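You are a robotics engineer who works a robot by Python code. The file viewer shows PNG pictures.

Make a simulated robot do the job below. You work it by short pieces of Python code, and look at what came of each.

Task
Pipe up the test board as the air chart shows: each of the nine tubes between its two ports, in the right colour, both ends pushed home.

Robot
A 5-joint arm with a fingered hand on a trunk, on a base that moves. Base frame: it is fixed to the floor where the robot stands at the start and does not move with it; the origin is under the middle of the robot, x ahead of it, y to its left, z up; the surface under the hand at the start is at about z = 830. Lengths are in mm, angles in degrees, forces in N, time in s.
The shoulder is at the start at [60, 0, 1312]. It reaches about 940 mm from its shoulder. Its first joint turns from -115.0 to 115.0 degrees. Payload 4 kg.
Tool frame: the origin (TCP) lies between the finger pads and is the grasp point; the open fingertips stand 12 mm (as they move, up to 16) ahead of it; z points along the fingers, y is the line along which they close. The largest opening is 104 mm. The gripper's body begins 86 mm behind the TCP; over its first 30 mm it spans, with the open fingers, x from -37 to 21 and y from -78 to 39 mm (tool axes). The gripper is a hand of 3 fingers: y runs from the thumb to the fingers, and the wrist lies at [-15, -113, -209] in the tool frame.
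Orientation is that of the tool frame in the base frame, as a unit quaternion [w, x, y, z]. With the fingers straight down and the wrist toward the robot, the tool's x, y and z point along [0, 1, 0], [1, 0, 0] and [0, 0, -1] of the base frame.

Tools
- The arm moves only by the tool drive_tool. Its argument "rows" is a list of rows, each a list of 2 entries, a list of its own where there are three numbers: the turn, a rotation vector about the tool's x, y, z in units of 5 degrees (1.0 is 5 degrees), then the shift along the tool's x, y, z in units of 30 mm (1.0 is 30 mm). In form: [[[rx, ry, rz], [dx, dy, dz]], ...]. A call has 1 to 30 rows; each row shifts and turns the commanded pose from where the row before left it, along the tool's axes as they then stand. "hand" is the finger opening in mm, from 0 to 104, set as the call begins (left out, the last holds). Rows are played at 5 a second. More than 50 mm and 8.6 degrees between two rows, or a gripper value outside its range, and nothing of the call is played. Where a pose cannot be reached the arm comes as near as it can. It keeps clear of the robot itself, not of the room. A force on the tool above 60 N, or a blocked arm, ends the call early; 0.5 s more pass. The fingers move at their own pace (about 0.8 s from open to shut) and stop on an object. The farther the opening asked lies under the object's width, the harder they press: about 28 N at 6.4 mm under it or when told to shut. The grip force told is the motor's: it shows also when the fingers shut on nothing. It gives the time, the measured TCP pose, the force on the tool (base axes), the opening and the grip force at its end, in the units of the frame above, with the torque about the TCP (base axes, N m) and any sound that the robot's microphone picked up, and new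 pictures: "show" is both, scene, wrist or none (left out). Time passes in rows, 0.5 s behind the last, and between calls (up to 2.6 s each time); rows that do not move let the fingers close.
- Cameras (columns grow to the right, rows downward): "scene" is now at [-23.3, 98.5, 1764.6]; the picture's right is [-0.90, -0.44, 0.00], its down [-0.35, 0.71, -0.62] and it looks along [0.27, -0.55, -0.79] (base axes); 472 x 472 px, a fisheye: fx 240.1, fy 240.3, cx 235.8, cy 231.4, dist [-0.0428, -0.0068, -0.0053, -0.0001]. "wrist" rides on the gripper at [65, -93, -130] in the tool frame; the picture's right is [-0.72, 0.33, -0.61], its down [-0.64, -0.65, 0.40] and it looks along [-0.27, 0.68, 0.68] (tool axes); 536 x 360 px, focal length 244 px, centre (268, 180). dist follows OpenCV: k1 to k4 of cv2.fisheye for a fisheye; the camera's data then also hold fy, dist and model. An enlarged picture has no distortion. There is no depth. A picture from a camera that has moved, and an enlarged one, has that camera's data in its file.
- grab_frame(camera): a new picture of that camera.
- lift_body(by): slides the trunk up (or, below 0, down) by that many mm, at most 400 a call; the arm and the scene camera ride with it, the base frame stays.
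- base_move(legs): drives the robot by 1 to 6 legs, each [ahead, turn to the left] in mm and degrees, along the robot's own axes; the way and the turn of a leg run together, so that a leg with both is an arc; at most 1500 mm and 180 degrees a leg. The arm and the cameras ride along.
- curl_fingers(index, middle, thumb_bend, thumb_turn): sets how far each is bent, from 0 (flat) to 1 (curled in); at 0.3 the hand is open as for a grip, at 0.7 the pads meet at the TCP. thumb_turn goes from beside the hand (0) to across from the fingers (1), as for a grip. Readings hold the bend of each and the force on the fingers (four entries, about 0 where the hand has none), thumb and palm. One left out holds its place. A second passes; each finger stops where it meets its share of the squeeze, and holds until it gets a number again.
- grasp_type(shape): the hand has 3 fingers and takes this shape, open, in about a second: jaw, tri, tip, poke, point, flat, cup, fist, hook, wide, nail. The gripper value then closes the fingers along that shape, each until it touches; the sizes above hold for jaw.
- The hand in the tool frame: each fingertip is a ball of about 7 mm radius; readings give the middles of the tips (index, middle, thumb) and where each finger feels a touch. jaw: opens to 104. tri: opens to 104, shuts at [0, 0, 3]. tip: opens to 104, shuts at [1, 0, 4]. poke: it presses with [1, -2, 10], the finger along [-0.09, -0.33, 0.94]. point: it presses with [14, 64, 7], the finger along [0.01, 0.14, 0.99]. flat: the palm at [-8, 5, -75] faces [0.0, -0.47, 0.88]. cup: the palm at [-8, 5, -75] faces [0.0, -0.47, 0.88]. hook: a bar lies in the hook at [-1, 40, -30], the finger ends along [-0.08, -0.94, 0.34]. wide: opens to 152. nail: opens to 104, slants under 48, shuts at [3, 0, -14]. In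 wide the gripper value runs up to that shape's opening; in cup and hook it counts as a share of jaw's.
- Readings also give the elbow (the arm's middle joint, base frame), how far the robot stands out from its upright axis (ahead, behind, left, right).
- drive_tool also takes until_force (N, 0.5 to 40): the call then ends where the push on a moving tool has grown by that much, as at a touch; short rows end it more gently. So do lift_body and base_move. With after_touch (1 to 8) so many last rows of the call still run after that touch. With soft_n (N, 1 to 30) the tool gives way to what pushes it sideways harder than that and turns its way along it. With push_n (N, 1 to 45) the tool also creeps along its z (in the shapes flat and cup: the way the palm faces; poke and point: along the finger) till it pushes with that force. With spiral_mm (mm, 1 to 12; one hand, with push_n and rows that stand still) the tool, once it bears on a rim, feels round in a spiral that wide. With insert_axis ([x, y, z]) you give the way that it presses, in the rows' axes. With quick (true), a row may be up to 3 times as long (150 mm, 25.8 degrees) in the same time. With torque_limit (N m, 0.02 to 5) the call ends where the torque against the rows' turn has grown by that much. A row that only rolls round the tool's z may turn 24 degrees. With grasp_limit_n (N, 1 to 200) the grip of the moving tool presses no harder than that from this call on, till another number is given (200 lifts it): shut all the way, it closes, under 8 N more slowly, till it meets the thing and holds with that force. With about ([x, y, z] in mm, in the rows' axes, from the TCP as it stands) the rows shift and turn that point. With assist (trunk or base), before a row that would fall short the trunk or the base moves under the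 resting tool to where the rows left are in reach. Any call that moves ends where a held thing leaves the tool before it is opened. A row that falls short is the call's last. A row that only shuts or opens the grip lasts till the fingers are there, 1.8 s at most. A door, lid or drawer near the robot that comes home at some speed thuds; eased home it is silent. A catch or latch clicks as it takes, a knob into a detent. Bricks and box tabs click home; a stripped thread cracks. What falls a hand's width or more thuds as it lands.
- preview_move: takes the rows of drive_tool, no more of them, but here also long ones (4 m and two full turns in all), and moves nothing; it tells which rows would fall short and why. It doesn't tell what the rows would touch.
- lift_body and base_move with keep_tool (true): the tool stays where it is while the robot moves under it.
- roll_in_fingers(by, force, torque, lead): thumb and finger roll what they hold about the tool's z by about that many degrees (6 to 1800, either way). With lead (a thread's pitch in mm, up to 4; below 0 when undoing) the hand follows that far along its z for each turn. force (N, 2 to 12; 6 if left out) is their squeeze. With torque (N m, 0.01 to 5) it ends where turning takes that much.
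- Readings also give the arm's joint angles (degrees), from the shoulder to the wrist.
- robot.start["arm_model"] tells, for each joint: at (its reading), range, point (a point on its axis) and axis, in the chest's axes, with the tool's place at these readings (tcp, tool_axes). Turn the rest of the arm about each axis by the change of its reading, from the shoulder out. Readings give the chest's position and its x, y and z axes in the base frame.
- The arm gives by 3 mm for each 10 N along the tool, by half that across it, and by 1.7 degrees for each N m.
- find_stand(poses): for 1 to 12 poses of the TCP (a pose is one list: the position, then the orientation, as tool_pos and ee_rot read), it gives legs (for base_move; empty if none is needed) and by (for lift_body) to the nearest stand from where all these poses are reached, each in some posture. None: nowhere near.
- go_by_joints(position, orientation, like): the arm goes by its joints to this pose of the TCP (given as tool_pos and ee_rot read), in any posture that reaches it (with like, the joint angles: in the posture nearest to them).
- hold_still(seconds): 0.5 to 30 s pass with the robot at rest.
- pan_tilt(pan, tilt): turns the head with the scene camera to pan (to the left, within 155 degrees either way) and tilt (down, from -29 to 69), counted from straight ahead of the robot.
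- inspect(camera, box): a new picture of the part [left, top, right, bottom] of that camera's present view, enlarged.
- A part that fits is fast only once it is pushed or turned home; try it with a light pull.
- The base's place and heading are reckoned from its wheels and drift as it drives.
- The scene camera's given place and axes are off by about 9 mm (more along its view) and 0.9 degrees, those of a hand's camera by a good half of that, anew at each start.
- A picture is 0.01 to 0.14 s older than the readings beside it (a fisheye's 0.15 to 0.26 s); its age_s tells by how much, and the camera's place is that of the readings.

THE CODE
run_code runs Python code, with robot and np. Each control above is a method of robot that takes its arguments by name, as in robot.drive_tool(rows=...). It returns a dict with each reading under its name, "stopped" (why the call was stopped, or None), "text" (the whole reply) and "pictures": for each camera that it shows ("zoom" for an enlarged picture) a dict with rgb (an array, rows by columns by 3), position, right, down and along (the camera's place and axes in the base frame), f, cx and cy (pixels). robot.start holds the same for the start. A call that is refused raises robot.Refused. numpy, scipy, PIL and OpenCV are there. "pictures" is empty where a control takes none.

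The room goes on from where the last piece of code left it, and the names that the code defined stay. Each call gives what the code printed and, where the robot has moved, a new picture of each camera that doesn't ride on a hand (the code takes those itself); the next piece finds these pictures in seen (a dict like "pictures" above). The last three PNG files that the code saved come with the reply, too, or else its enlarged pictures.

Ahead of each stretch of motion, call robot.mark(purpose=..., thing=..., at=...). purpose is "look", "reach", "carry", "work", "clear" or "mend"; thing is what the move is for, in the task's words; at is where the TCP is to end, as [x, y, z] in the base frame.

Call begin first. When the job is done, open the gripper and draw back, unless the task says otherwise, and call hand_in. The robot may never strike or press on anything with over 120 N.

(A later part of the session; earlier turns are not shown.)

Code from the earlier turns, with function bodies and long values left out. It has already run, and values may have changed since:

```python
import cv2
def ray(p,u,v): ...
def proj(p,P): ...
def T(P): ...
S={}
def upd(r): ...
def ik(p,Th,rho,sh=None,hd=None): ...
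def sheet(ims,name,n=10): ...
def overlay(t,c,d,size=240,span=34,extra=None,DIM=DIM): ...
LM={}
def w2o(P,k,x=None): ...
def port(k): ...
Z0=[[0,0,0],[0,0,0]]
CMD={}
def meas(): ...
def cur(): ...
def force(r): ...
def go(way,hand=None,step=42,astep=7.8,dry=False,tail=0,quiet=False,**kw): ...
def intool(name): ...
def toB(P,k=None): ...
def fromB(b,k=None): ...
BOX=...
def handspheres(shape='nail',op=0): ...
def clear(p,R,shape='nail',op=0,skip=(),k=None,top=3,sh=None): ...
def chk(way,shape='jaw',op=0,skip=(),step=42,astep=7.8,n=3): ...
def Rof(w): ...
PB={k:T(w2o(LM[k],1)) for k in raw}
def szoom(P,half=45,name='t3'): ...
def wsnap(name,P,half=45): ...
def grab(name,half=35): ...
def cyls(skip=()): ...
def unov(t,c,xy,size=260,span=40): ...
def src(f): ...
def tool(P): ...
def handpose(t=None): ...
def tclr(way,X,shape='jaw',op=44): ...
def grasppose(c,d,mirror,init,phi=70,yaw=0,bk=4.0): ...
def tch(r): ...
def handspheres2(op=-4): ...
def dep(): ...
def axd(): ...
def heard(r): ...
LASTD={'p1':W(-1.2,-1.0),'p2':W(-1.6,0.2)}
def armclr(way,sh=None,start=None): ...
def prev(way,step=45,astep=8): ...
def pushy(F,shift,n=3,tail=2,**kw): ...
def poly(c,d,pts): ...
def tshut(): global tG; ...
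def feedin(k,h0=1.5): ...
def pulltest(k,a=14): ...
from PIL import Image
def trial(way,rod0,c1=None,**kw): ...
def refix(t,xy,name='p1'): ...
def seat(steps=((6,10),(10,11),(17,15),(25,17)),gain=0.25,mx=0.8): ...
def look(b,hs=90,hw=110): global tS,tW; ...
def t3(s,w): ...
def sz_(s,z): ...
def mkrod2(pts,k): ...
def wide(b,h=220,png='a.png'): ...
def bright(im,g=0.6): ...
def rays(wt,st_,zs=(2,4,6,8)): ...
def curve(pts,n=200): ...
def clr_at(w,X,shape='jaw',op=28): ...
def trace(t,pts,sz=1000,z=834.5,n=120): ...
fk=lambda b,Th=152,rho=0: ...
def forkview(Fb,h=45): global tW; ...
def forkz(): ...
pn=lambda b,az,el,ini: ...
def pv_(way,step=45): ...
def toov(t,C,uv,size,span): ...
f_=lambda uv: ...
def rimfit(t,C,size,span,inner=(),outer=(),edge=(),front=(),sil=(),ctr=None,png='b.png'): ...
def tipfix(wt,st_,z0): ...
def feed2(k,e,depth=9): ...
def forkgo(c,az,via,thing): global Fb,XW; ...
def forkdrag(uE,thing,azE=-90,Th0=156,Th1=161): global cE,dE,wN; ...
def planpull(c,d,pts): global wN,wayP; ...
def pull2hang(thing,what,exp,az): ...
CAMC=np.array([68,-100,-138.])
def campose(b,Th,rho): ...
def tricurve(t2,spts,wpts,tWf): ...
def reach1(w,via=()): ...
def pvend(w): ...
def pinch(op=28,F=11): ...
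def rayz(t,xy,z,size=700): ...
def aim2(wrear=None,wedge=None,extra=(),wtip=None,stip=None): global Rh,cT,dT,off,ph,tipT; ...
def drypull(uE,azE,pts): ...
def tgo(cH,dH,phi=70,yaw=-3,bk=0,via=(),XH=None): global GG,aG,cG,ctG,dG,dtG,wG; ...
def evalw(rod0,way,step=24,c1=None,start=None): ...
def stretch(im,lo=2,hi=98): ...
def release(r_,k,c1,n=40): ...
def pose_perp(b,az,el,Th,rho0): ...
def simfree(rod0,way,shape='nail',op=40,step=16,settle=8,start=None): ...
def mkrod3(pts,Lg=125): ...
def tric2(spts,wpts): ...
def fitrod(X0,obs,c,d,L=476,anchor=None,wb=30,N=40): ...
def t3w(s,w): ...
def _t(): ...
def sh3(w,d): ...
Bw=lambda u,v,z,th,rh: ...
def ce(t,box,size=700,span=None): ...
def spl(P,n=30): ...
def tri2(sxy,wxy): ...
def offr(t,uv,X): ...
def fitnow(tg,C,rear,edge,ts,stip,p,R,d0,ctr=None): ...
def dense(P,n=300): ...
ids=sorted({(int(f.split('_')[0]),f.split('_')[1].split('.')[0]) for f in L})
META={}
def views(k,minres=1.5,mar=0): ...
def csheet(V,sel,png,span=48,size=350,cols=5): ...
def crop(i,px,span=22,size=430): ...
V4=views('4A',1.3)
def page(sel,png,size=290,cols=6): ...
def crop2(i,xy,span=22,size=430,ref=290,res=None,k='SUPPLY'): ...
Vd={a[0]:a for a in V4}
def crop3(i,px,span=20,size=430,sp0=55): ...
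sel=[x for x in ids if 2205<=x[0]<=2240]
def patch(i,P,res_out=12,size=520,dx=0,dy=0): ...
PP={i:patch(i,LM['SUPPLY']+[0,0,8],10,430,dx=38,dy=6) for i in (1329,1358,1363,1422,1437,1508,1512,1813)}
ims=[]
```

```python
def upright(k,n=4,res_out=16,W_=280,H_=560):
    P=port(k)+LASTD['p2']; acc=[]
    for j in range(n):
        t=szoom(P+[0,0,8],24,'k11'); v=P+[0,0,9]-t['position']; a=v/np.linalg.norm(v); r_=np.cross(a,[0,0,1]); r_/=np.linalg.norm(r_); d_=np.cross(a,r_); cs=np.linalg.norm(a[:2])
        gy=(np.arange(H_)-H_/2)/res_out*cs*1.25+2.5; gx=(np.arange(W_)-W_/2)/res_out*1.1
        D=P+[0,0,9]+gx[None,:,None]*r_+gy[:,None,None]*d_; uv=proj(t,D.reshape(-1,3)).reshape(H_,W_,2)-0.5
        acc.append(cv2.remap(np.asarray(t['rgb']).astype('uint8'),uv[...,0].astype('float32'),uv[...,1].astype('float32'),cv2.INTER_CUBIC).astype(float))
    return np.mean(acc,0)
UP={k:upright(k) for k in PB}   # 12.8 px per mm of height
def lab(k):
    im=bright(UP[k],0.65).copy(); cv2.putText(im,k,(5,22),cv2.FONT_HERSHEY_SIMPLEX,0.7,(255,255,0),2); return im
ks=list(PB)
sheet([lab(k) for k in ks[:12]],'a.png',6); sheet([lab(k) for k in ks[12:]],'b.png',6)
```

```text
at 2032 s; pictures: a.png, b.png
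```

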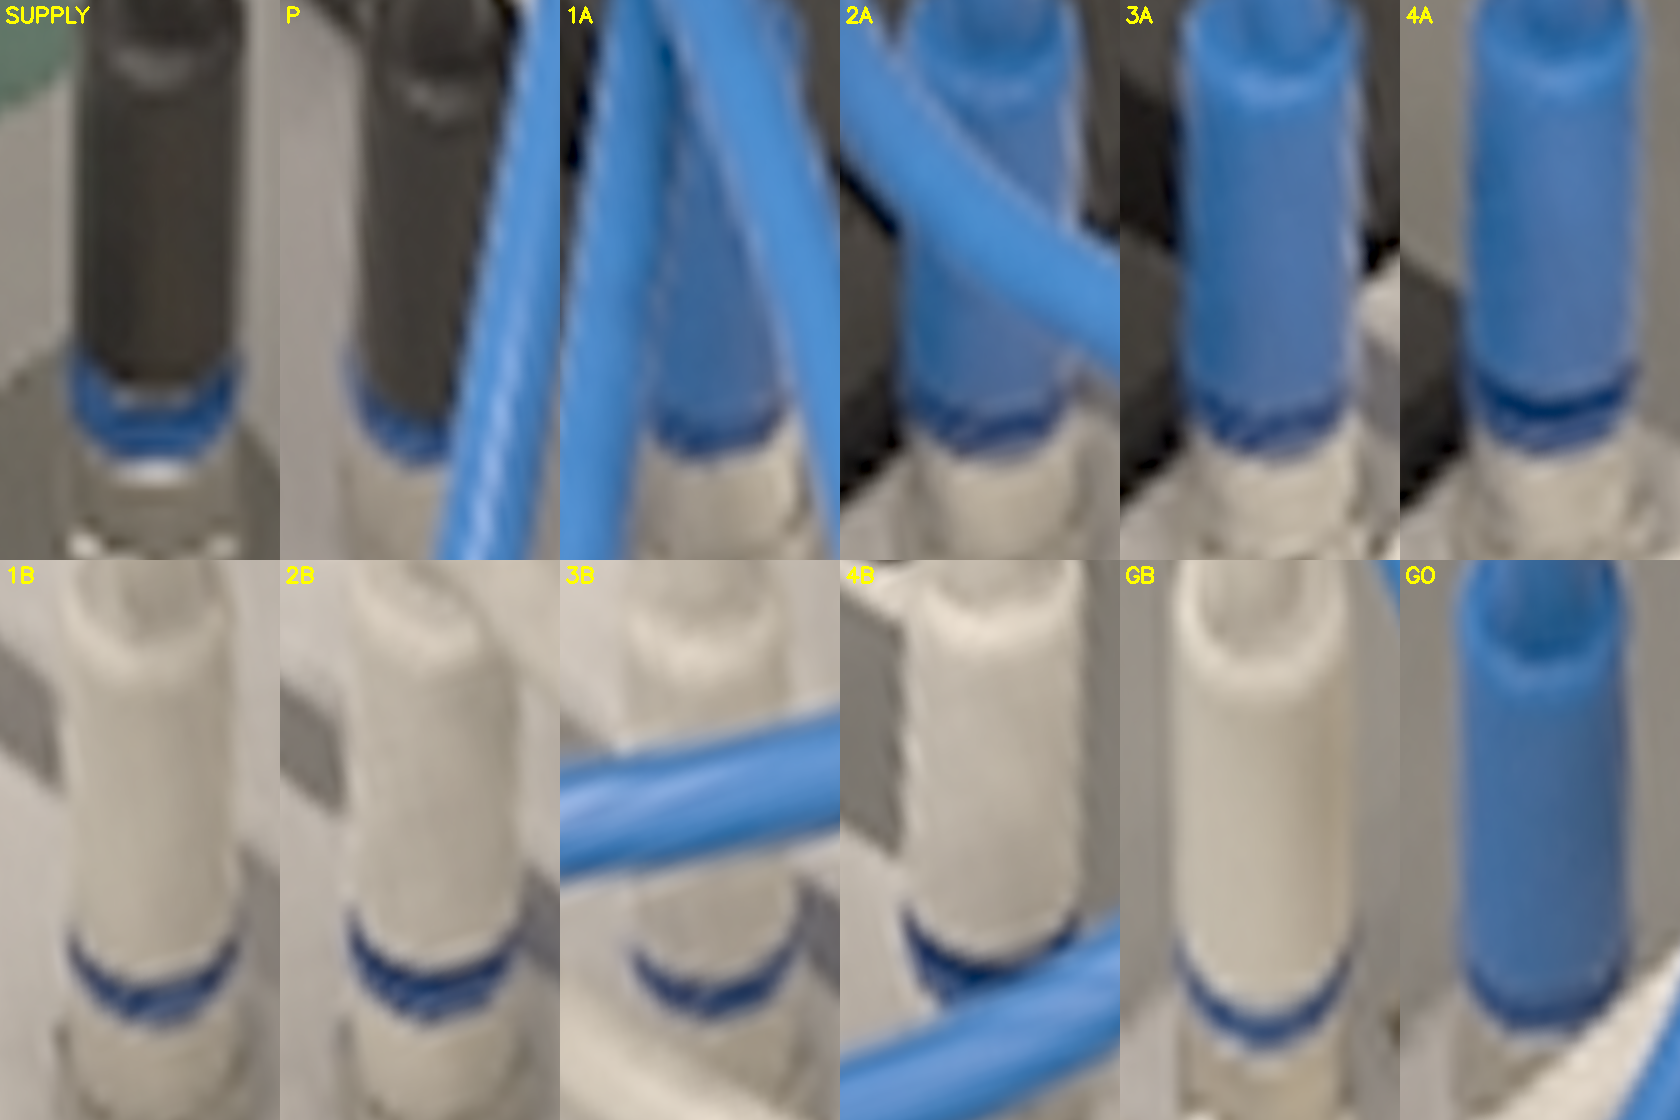

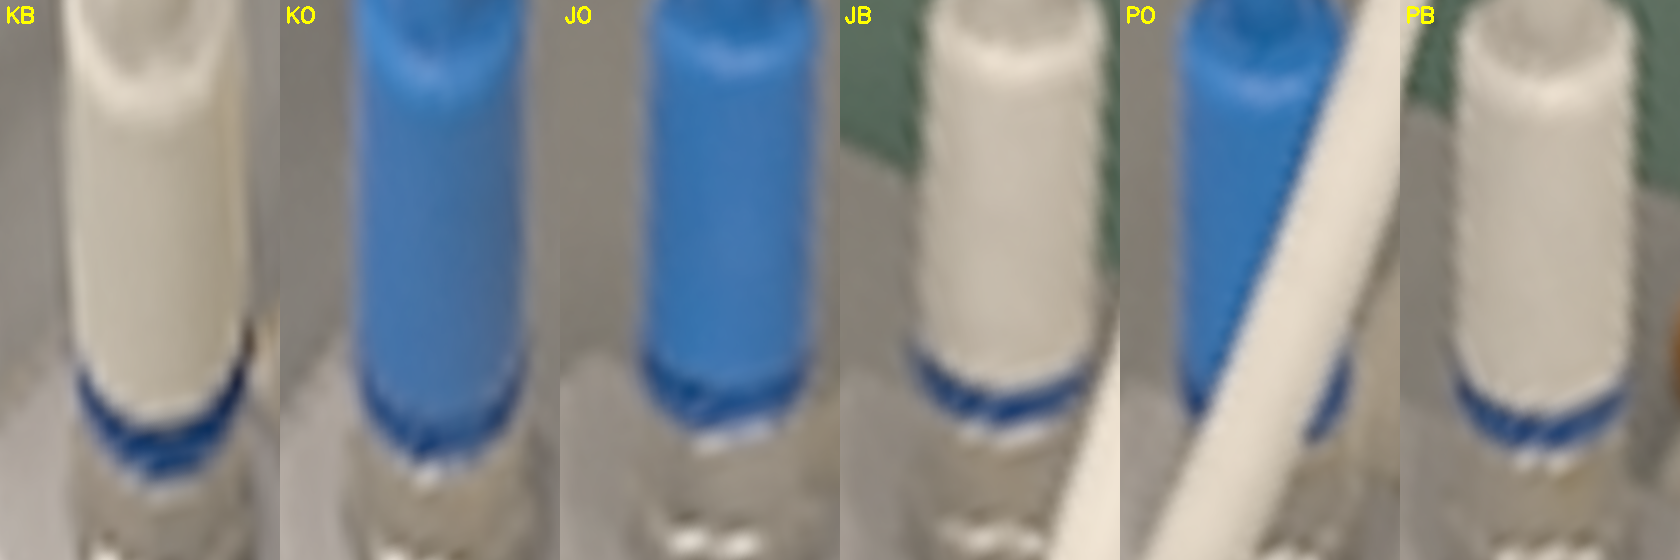

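```python
def views2(k,st,minres=1.4,lo=0,hi=9999):
    P=w2o(LM[k],st); out=[]
    for i,m in META.items():
        if not lo<=i<=hi: continue
        v=P+[0,0,8]-np.array(m['position']); z=v@m['along']
        if z<50: continue
        x=m['f']*(v@m['right'])/z+m['cx']; y=m['f']*(v@m['down'])/z+m['cy']; res=m['f']/z
        if res<minres: continue
        W_,H_=Image.open('pics/%03d_zoom.png'%i).size
        if W_*0.15<x<W_*0.85 and H_*0.15<y<H_*0.85: out.append((i,round(float(res),1),round(z),round(x),round(y),W_))
    return out
VK=views2('KB',11,lo=2900); print([(a[0],a[1],a[2]) for a in VK])
V2=views2('2B',11,lo=3700); print([(a[0],a[1],a[2]) for a in V2])
V4B=views2('4B',10,lo=2400,hi=3000); print([(a[0],a[1],a[2]) for a in V4B])
```

```text
[(3013, 1.9, 898), (3332, 2.0, 898), (3337, 2.0, 898), (3341, 2.0, 898), (3346, 2.0, 898), (3353, 2.0, 898), (3357, 2.0, 898), (3360, 2.0, 898), (3367, 2.0, 899), (3374, 2.0, 900), (4026, 2.0, 898), (4028, 2.0, 898), (4030, 2.0, 898), (4260, 1.8, 898), (4284, 2.0, 898), (4288, 2.0, 898), (4290, 2.3, 217), (4293, 2.0, 898), (4295, 2.8, 218), (4299, 3.2, 198), (4301, 2.0, 898), (4305, 4.4, 193), (4307, 2.0, 898), (4312, 4.4, 190), (4314, 2.0, 898), (4319, 4.5, 187), (4321, 2.0, 898), (4326, 3.8, 182), (4328, 2.0, 899), (4333, 6.7, 180), (4377, 2.0, 898), (4665, 2.0, 898), (4669, 2.0, 898), (4671, 2.0, 898), (4702, 2.0, 898), (4706, 2.0, 898), (4748, 2.0, 898), (4750, 2.0, 898), (4752, 2.0, 898), (4754, 2.0, 898)]
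[(3768, 1.7, 1018), (3794, 1.7, 1018), (3802, 1.7, 1018), (3855, 3.1, 197), (3857, 1.7, 1018), (3861, 3.9, 191), (3863, 1.7, 1018), (3867, 3.8, 190), (3869, 1.7, 1018), (3874, 3.8, 187), (3876, 1.7, 1018), (3880, 3.9, 187), (3882, 1.7, 1018), (3886, 3.9, 186), (3888, 1.7, 1019), (3892, 5.1, 187), (3894, 1.7, 1018), (3899, 5.1, 186), (3901, 1.7, 1018), (3907, 4.2, 184), (3909, 1.7, 1019), (3913, 4.2, 182), (3915, 1.7, 1020), (3919, 4.2, 176), (3921, 1.7, 1020), (3925, 4.2, 173), (3927, 1.7, 1020), (3932, 6.8, 175), (4136, 1.7, 1018), (4142, 1.7, 1018), (4149, 1.7, 1018), (4157, 1.7, 1020), (4164, 1.5, 1018), (4379, 1.7, 1018), (4384, 3.5, 174), (4386, 1.7, 1018), (4390, 4.5, 173), (4392, 1.7, 1018), (4398, 4.8, 164), (4400, 1.7, 1018), (4406, 4.2, 157), (4408, 1.7, 1020), (4416, 4.2, 153), (4418, 1.7, 1018), (4647, 1.7, 1018), (4649, 1.7, 1018), (4651, 1.7, 1018), (4653, 1.7, 1018), (4655, 1.7, 1018), (4657, 1.7, 1018), (4659, 1.7, 1018), (4661, 1.7, 1018), (4663, 1.7, 1018), (4681, 1.4, 1018), (4686, 1.7, 1018), (4688, 1.7, 1018), (4690, 1.7, 1018), (4692, 1.7, 1018), (4694, 1.7, 1018), (4696, 1.7, 1018), (4716, 1.7, 1018), (4718, 1.7, 1018), (4720, 1.7, 1018), (4722, 1.7, 1018), (4724, 1.7, 1018), (4726, 1.7, 1018), (4728, 1.7, 1018), (4730, 1.7, 1018), (4732, 1.7, 1018), (4734, 1.7, 1018), (4736, 1.7, 1018), (4738, 1.7, 1018)]
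[(2772, 3.0, 200), (2774, 2.0, 873), (2778, 3.6, 195), (2780, 2.0, 873), (2785, 3.6, 188), (2787, 2.0, 873), (2793, 3.6, 183), (2795, 2.0, 875), (2799, 3.6, 182), (2801, 2.0, 875), (2805, 3.6, 182), (2807, 2.0, 875), (2811, 3.6, 182), (2813, 2.0, 875), (2819, 3.3, 194), (2821, 2.0, 873), (2824, 8.9, 194), (2829, 3.6, 185), (2831, 2.0, 875), (2836, 6.7, 192)]
at 2032 s; pictures: none, as the robot has not moved
```

```python
def raw(sel,png,size=430,cols=4):
    ims=[]
    for i in sel:
        im=Image.open('pics/%03d_zoom.png'%i).convert('RGB'); w_,h_=im.size; s=min(w_,h_); im=im.crop(((w_-s)//2,(h_-s)//2,(w_+s)//2,(h_+s)//2)).resize((size,size),Image.BICUBIC)
        a=bright(np.asarray(im),0.7).copy(); cv2.putText(a,str(i),(5,22),cv2.FONT_HERSHEY_SIMPLEX,0.7,(255,255,0),2); ims.append(a)
    sheet(ims,png,cols)
raw([4319,4326,4328,4333,3919,3925,3927,3932,2811,2819,2824,2829,2831,2836],'a.png')
```

```text
at 2032 s; pictures: a.png
```

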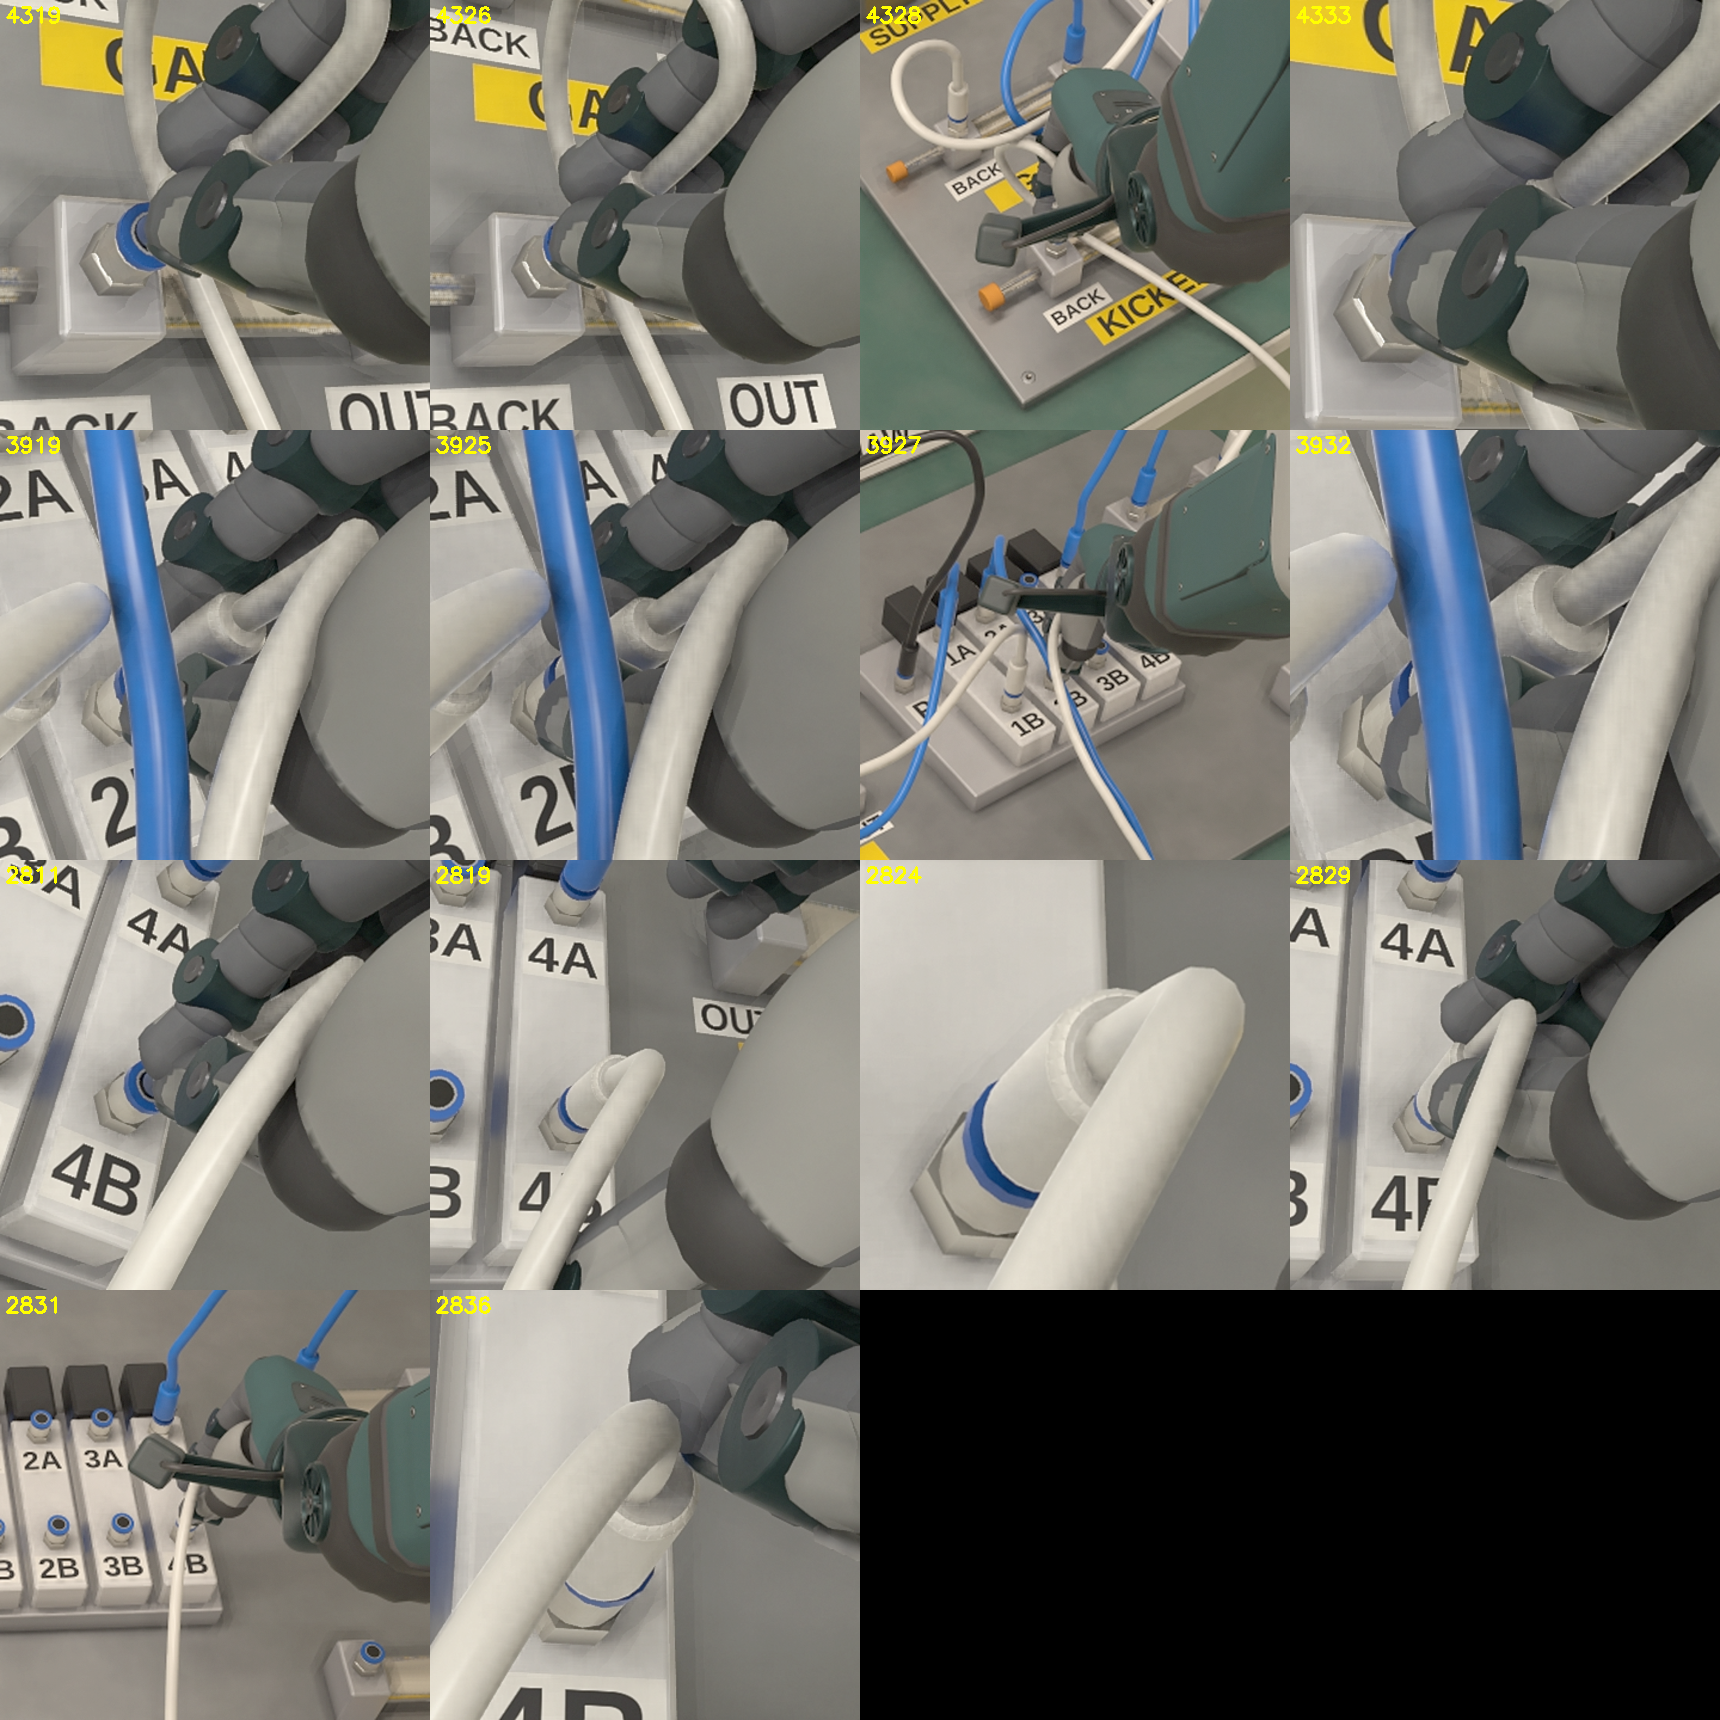

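```python
print(BOX); print(cyls(())); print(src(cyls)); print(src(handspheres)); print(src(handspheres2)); print(CAMC)
tM=szoom(fromB([170,480,970]),200,'k11')
Image.fromarray(bright(cv2.resize(np.asarray(tM['rgb']),(1200,1200),interpolation=cv2.INTER_CUBIC),0.8)).save('a.png')
```

```text
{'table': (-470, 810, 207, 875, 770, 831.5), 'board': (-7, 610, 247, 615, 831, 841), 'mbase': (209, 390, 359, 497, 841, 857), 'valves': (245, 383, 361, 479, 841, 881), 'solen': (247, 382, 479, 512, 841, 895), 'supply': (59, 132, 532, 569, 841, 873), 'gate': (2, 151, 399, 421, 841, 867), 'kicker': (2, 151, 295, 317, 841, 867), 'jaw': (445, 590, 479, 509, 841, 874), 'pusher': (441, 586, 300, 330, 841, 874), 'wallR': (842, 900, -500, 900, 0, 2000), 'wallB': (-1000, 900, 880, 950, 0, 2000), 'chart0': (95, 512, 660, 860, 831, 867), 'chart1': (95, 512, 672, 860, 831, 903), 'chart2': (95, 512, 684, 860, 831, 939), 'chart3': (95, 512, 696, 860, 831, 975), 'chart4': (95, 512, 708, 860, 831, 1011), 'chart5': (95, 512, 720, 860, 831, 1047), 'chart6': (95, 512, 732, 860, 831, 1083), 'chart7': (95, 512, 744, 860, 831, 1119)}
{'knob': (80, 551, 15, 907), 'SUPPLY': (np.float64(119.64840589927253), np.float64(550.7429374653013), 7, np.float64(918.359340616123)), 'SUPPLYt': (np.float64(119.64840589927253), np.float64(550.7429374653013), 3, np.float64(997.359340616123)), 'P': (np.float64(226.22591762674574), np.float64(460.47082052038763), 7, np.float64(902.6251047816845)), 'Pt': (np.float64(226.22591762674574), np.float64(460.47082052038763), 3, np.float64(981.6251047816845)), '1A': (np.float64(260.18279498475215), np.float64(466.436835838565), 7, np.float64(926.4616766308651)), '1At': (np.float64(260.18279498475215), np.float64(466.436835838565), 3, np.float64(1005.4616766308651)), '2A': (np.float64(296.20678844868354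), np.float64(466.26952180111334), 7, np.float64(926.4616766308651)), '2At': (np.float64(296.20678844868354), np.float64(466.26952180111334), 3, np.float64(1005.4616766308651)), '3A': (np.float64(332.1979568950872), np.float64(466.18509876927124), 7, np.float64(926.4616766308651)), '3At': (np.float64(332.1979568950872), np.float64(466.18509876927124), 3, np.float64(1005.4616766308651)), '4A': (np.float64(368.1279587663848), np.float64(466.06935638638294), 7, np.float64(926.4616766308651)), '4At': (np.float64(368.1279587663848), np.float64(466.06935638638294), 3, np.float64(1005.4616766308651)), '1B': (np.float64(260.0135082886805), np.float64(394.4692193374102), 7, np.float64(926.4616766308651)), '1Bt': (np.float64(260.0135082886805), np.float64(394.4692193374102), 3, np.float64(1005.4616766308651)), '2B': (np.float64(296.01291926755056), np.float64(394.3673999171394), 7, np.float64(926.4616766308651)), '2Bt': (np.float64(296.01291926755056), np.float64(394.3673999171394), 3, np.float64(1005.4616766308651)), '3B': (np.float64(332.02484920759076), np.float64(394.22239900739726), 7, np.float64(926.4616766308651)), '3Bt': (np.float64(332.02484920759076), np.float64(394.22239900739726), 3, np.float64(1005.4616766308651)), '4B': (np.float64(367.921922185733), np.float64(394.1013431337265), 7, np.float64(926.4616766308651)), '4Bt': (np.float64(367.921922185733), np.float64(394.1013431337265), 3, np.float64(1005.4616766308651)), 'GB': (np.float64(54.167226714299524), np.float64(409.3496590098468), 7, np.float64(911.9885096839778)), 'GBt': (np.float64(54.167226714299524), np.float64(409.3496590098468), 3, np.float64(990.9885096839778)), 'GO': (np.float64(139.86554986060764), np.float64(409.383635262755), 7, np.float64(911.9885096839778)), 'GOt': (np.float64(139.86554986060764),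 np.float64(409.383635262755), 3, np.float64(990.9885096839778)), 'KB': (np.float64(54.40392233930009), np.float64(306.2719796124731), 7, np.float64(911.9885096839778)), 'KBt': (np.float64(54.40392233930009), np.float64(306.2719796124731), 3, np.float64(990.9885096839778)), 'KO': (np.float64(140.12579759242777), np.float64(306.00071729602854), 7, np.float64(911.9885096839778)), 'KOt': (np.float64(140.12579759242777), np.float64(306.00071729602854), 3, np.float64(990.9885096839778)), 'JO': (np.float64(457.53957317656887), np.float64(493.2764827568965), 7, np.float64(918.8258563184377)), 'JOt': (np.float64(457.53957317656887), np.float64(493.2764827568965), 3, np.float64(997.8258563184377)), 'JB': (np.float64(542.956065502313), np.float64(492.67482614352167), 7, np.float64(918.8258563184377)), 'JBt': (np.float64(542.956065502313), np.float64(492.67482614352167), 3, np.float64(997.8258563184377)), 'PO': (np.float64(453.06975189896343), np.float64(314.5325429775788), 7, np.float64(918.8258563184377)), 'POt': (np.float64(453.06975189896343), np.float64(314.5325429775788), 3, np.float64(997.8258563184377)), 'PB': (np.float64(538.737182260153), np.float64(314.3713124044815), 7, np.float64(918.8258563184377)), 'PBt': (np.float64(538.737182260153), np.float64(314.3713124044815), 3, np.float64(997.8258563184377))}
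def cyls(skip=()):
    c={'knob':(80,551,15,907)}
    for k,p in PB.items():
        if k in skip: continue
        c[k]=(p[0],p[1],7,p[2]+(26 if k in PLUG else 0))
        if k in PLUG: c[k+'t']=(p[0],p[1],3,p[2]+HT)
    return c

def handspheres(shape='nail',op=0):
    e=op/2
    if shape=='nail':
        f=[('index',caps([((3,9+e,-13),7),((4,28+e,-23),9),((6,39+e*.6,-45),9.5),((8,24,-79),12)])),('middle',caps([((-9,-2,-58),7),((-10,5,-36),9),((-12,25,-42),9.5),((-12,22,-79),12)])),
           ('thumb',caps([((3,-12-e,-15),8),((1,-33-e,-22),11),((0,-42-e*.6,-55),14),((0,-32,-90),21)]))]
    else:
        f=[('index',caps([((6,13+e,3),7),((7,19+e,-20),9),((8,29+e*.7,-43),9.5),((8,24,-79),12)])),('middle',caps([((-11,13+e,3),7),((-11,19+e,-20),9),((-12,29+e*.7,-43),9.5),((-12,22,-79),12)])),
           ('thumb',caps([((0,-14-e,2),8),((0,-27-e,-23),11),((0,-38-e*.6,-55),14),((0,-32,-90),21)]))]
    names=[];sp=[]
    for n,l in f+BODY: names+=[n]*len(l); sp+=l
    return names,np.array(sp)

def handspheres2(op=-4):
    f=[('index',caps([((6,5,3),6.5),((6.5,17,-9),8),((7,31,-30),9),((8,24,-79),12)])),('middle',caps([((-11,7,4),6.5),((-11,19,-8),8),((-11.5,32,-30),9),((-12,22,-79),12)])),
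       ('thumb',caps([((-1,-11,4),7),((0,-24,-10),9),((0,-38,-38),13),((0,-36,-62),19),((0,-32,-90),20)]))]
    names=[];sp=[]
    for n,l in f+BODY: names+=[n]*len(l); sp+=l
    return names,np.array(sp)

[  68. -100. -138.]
at 2032 s; pictures: a.png
```

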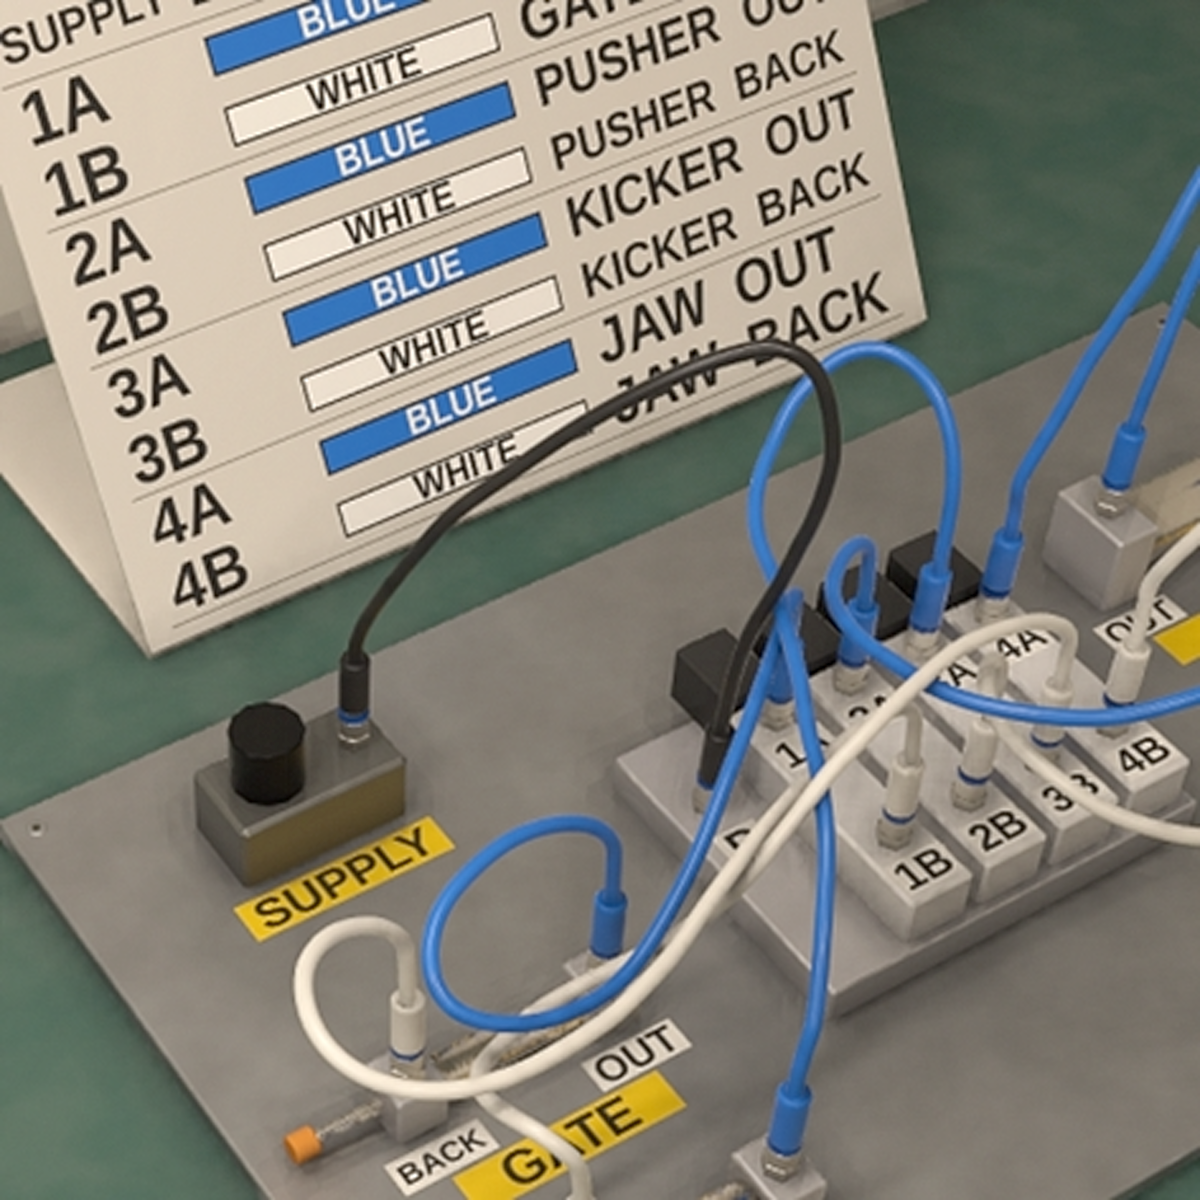

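```python
def rayplane(t,xy,A,Bp,size=1200):
    s=np.asarray(t['rgb']).shape[0]/size; d=ray(t,xy[0]*s,xy[1]*s); o=t['position']; A=fromB(A); Bp=fromB(Bp); n=np.cross(Bp-A,[0,0,1]); return toB(o+d*((A-o)@n)/(d@n))
pts=[(354,660),(362,625),(390,580),(440,522),(520,462),(600,408),(690,362),(760,345),(810,368),(832,440),(815,520),(770,595),(735,670),(716,735)]
KB3=[rayplane(tM,xy,PB['SUPPLY'],PB['P']) for xy in pts]; print(np.round(KB3)); XK=spl(KB3,70); print('length',np.linalg.norm(np.diff(XK,axis=0),axis=1).sum())
Pk=port('SUPPLY'); cS=Pk+[0,0,2.4+12.7]; dS=np.array([0,0,-1.])
for phi in (80,72,66,60):
    w=grasppose(cS,dS,True,(136,-30),phi=phi,yaw=-3,bk=2); R=Rof(w); names,sp=handspheres('jaw',28)
    D=np.linalg.norm((w[0]+sp[:,:3]@R.T)[:,None]-XK[None,3:],axis=2)-sp[:,3:4]-3; j=np.unravel_index(D.argmin(),D.shape)
    print(phi,np.round(w[1:]),ik(*w).round(),clear(w[0],R,'jaw',28,skip=('SUPPLY',),top=3),'tube',names[j[0]],D.min().round(1),'cam',toB(w[0]+R@CAMC).round())
```

```text
[[ 119.  552.  918.]
 [ 121.  550.  937.]
 [ 129.  543.  962.]
 [ 142.  532.  993.]
 [ 163.  514. 1024.]
 [ 183.  497. 1052.]
 [ 204.  479. 1075.]
 [ 221.  465. 1084.]
 [ 234.  454. 1077.]
 [ 243.  446. 1047.]
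 [ 242.  447. 1011.]
 [ 233.  454.  973.]
 [ 227.  460.  934.]
 [ 225.  462.  898.]]
length 425.39351159613005
80 [139. -15.] [-23.  65.  64.  10. -15.] [('index-knob', 23.3), ('thumb-supply', 30.3), ('cam-GBt', 46.6)] tube palm 9.0 cam [  20.  452. 1032.]
72 [137. -27.] [-24.  64.  66.   6. -27.] [('index-knob', 19.4), ('cam-GBt', 29.0), ('thumb-supply', 30.3)] tube palm 18.1 cam [  21.  436. 1018.]
66 [134. -35.] [-24.  63.  69.   2. -35.] [('cam-GBt', 16.1), ('index-knob', 16.3), ('index-supply', 30.1)] tube middle 19.8 cam [  22.  424. 1006.]
60 [131. -42.] [-25.  63.  72.  -4. -42.] [('cam-GBt', 6.4), ('index-knob', 12.7), ('index-supply', 29.4)] tube middle 19.9 cam [ 25. 413. 993.]
at 2032 s; pictures: none, as the robot has not moved
```

```python
wG=grasppose(cS,dS,True,(136,-20),phi=77,yaw=-3,bk=2); print(np.round(wG[1:]),toB(wG[0]).round())
pre=sh3(wG,[12,0,-42]); print(toB(pre[0]).round())
way=[Bw(270,130,1075,138,-4),Bw(120,310,1095,138,-12),Bw(82,490,1040,wG[1],wG[2]),pre]
chk(way+[wG],op=36,skip=('SUPPLY',)); armclr(way+[wG]); tclr(way+[wG],XK[3:],op=36); assert prev(way+[wG])
robot.mark(purpose='mend',thing='black tube at SUPPLY: press home again',at=[float(x) for x in wG[0]])
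r=go(way,hand=34,tail=1)
look(toB(cS)+[0,0,5],45,45)
```

```text
[138. -20.] [120. 550. 913.]
[ 98. 548. 952.]
20 rows; least [(24.4, 'index-knob', 19), (25.0, 'index-knob', 18), (51.2, 'index-knob', 17)] IK bad [] q end [-23.  65.  64.   9. -20.]
arm clearance [(218, [120.0, 550.0, 913.0]), (223, [117.0, 549.0, 919.0])]
tube clearance [(12.4, 'palm', 52), (19.0, 'palm', 51), (21.8, 'middle', 50)] of 53
19 every row is in reach
t 2036.2 uvz [156.  552.3 953.7] Th 138.7 rho -19.6 off -0.02 F [-0.9 -0.5 -0.1] gap 31.3 grip 0.0 sh [ -81. -151. 1198.] hd 46.2 q [-25.1  59.3  68.   11.4 -19.6] None
  err [-0.3 -0.   1.4] 0.49 deg ff [0.  0.  0.  0.1 0.  0. ]
at 2036 s; pictures: scene, a.png
```

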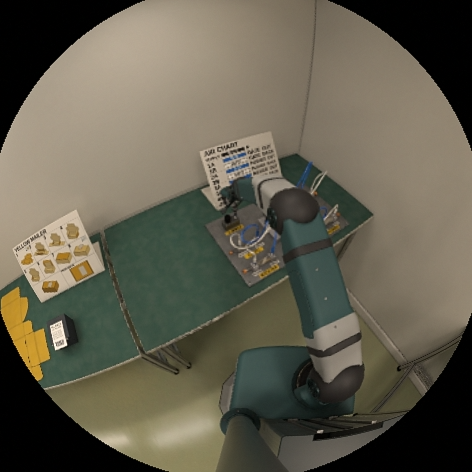

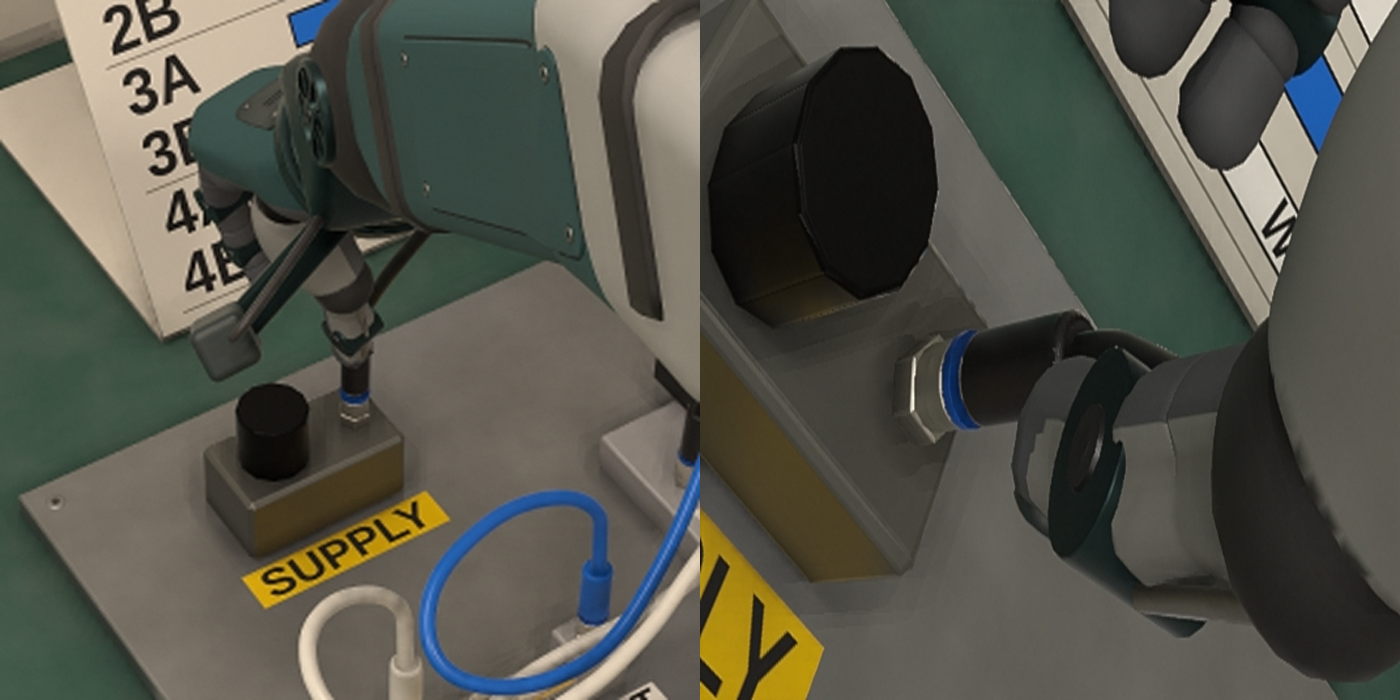

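```python
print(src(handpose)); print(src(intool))
LASTD0={k:v.copy() for k,v in LASTD.items()}
tW=wsnap('p1',cS,32); tS=szoom(cS,32,'p2')
sheet([bright(overlay(t,cS,dS,700,28,extra=[(Pk,0.4),(cS+[0,0,12.7],0.4)]),0.7) for t in (tW,tS)],'a.png',2)
ph,Rh=handpose(); print((ph-meas()[0]).round(1),LASTD)
```

```text
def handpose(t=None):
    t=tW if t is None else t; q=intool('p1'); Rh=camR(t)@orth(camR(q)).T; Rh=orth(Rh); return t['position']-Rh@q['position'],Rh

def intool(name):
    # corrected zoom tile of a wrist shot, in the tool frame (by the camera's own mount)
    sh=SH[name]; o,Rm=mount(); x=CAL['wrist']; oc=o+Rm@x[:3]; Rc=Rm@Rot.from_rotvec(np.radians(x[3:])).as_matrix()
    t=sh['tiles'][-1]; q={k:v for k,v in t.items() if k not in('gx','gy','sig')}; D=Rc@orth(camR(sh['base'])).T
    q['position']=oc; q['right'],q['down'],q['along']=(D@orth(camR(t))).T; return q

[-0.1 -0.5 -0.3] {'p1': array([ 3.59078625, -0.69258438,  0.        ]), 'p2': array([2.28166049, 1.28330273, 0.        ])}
at 2036 s; pictures: a.png
```

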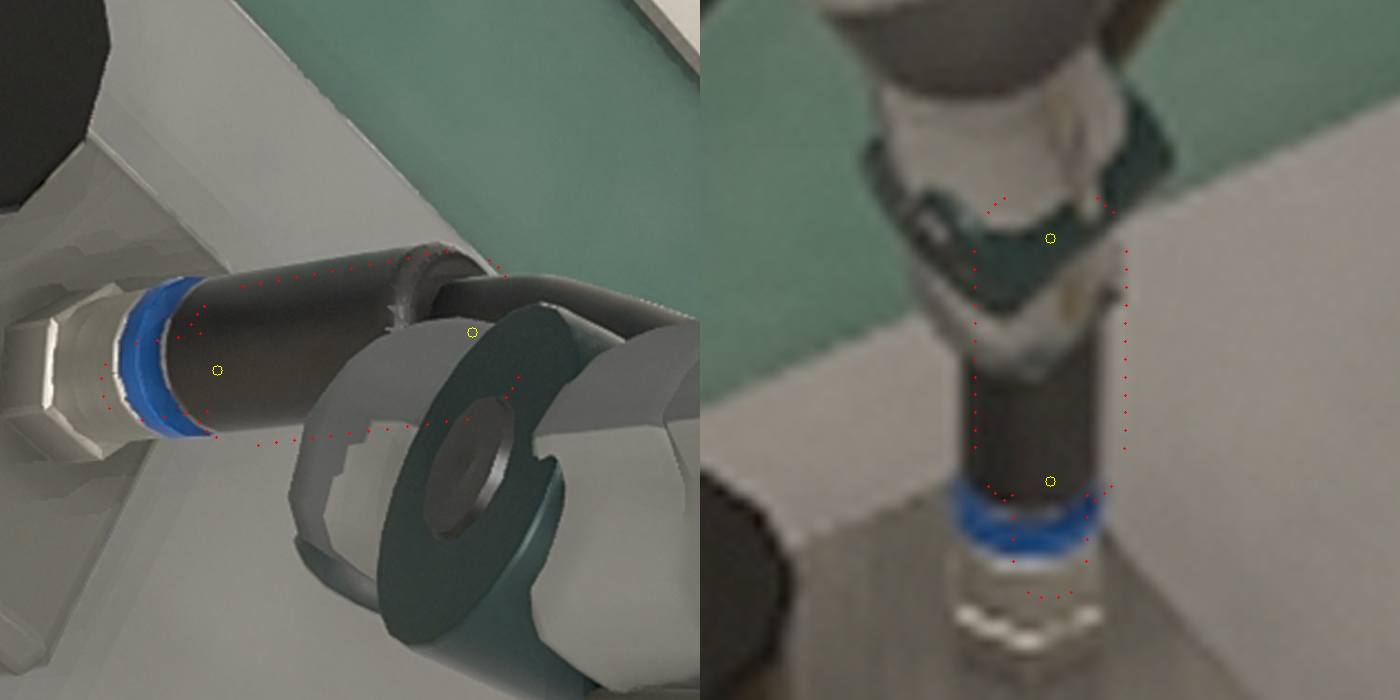

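```python
d=ray(tW,*unov(tW,cS,(206,357),700,28)); o=tW['position']; D=o+d*(Pk[2]-o[2])/d[2]-Pk; off=ph-meas()[0]; print(T(D).round(1),T(off).round(1))
d=ray(tS,*unov(tS,cS,(329,486),700,28)); o=tS['position']; print('scene',T(o+d*(Pk[2]-o[2])/d[2]-Pk).round(1))
cS2=cS+D-off; GG=np.array([0.2,0.8,3.8])
wG=grasppose(cS2,dS,True,cur()[1:],phi=77,yaw=-3,bk=2)
way=[sh3(wG,[5,0,-14]),wG]; chk(way,op=26,skip=('SUPPLY',)); assert prev(way)
r=go(way,step=14,hand=28,tail=2,grasp_limit_n=7)
aG=grab('g2',36); ctG,dtG=tool(cS2),meas()[1].T@dS; print(ctG.round(1),dtG.round(2))
tS=szoom(cS,32,'p2')
sheet([bright(overlay(aG,ctG,dtG,600,30,extra=[(ctG-12.7*dtG,0.4)]),0.7),bright(overlay(tS,cS,None,600,30),0.7)],'a.png',2)
```

```text
[-1.4  0.3  0. ] [ 0.5  0.1 -0.3]
scene [-1.7  0.5  0. ]
2 rows; least [(19.2, 'index-knob', 1), (21.0, 'index-knob', 0)] IK bad [] q end [-24.  65.  65.   9. -20.]
1 every row is in reach
t 2037.7 uvz [174.2 553.9 913. ] Th 138.2 rho -19.5 off -0.02 F [0.7 0.5 0.3] gap 28.9 grip 0.0 sh [ -81. -151. 1199.] hd 46.2 q [-23.8  64.8  64.5   8.9 -19.5] None
  err [-0.8  0.8 -0.8] 0.17 deg ff [0.  0.1 0.  0.  0.  0. ] 
[-0.4  0.   5.1] [ 0.22 -0.05  0.97]
at 2038 s; pictures: scene, a.png
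```

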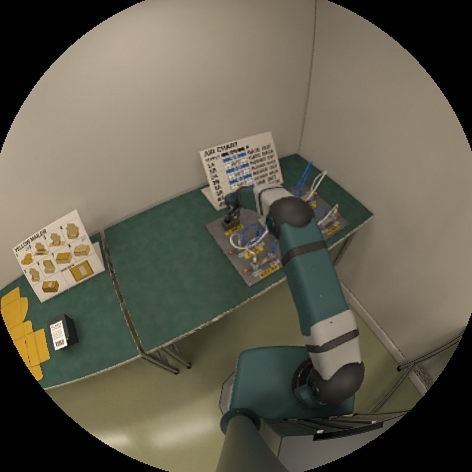

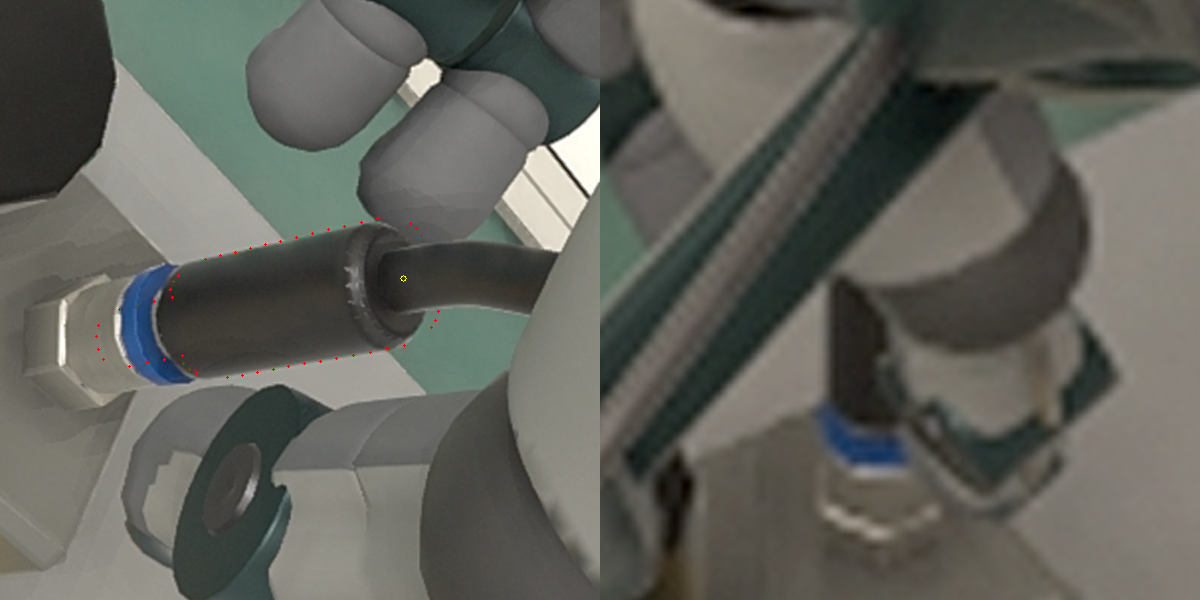

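```python
r=upd(robot.drive_tool(rows=[Z0]*5,hand=0,grasp_limit_n=9)); tch(r); print(T(force(r)).round(1),heard(r))
cT,dT=ctG,dtG; tipT=cT+26*dT; off=off-D
tG=grab('g4',36); sheet([bright(overlay(tG,ctG,None,600,30),0.7)],'a.png',1); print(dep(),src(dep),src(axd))
```

```text
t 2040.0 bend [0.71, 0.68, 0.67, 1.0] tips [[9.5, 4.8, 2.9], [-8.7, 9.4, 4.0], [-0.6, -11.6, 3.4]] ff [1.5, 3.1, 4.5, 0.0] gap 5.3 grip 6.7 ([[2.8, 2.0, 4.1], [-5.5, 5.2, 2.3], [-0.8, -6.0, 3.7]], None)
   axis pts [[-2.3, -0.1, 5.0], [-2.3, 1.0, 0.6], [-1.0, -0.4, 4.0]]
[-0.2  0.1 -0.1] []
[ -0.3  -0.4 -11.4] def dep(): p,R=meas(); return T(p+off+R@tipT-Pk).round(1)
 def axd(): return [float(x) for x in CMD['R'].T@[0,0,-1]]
at 2040 s; pictures: scene, a.png
```

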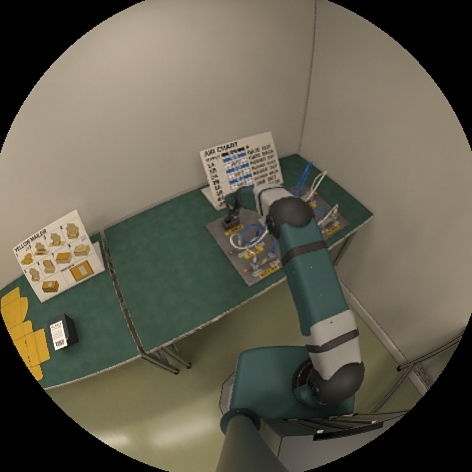

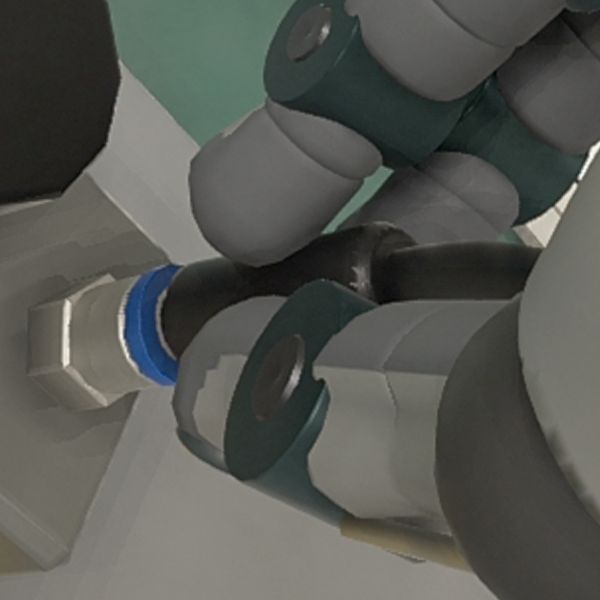

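```python
robot.mark(purpose='work',thing='black tube into SUPPLY',at=[float(x) for x in S['p']-[0,0,3]])
ims=[]; snapP=lambda: bright(overlay(wsnap('p1',Pk+[0,0,6],20),Pk+D+[0,0,6],None,560,18),0.7)
ims.append(snapP())
xs=-CMD['R'][:,0].copy(); xs[2]=0
r=pushy(6,xs*0.7,n=2,tail=3,grasp_limit_n=11); ims.append(snapP())
r=pushy(12,np.zeros(3),n=2,tail=3,grasp_limit_n=13); ims.append(snapP())
sheet(ims,'a.png',3)
```

```text
[  0.6   0.6 -12.6] [-1.8 -0.2  5.8] None []
t 2041.2 bend [0.71, 0.69, 0.67, 1.0] tips [[8.8, 4.1, 3.0], [-8.8, 9.0, 4.5], [-0.7, -11.6, 1.9]] ff [4.0, 8.0, 10.8, 0.0] gap 4.2 grip 10.9 ([[4.5, 2.1, 4.2], [-4.7, 5.1, 2.7], [-0.5, -5.4, 3.3]], None)
[  0.5   0.4 -13.9] [-2.6 -2.5 10.3] None []
t 2042.4 bend [0.71, 0.69, 0.67, 1.0] tips [[8.0, 4.0, 3.0], [-9.0, 8.7, 4.1], [0.6, -9.4, 1.7]] ff [6.8, 8.9, 13.1, 0.0] gap 4.6 grip 13.0 ([[4.0, 2.8, 4.0], [-5.7, 5.7, 3.5], [-1.7, -5.4, 3.1]], None)
at 2042 s; pictures: scene, a.png
```

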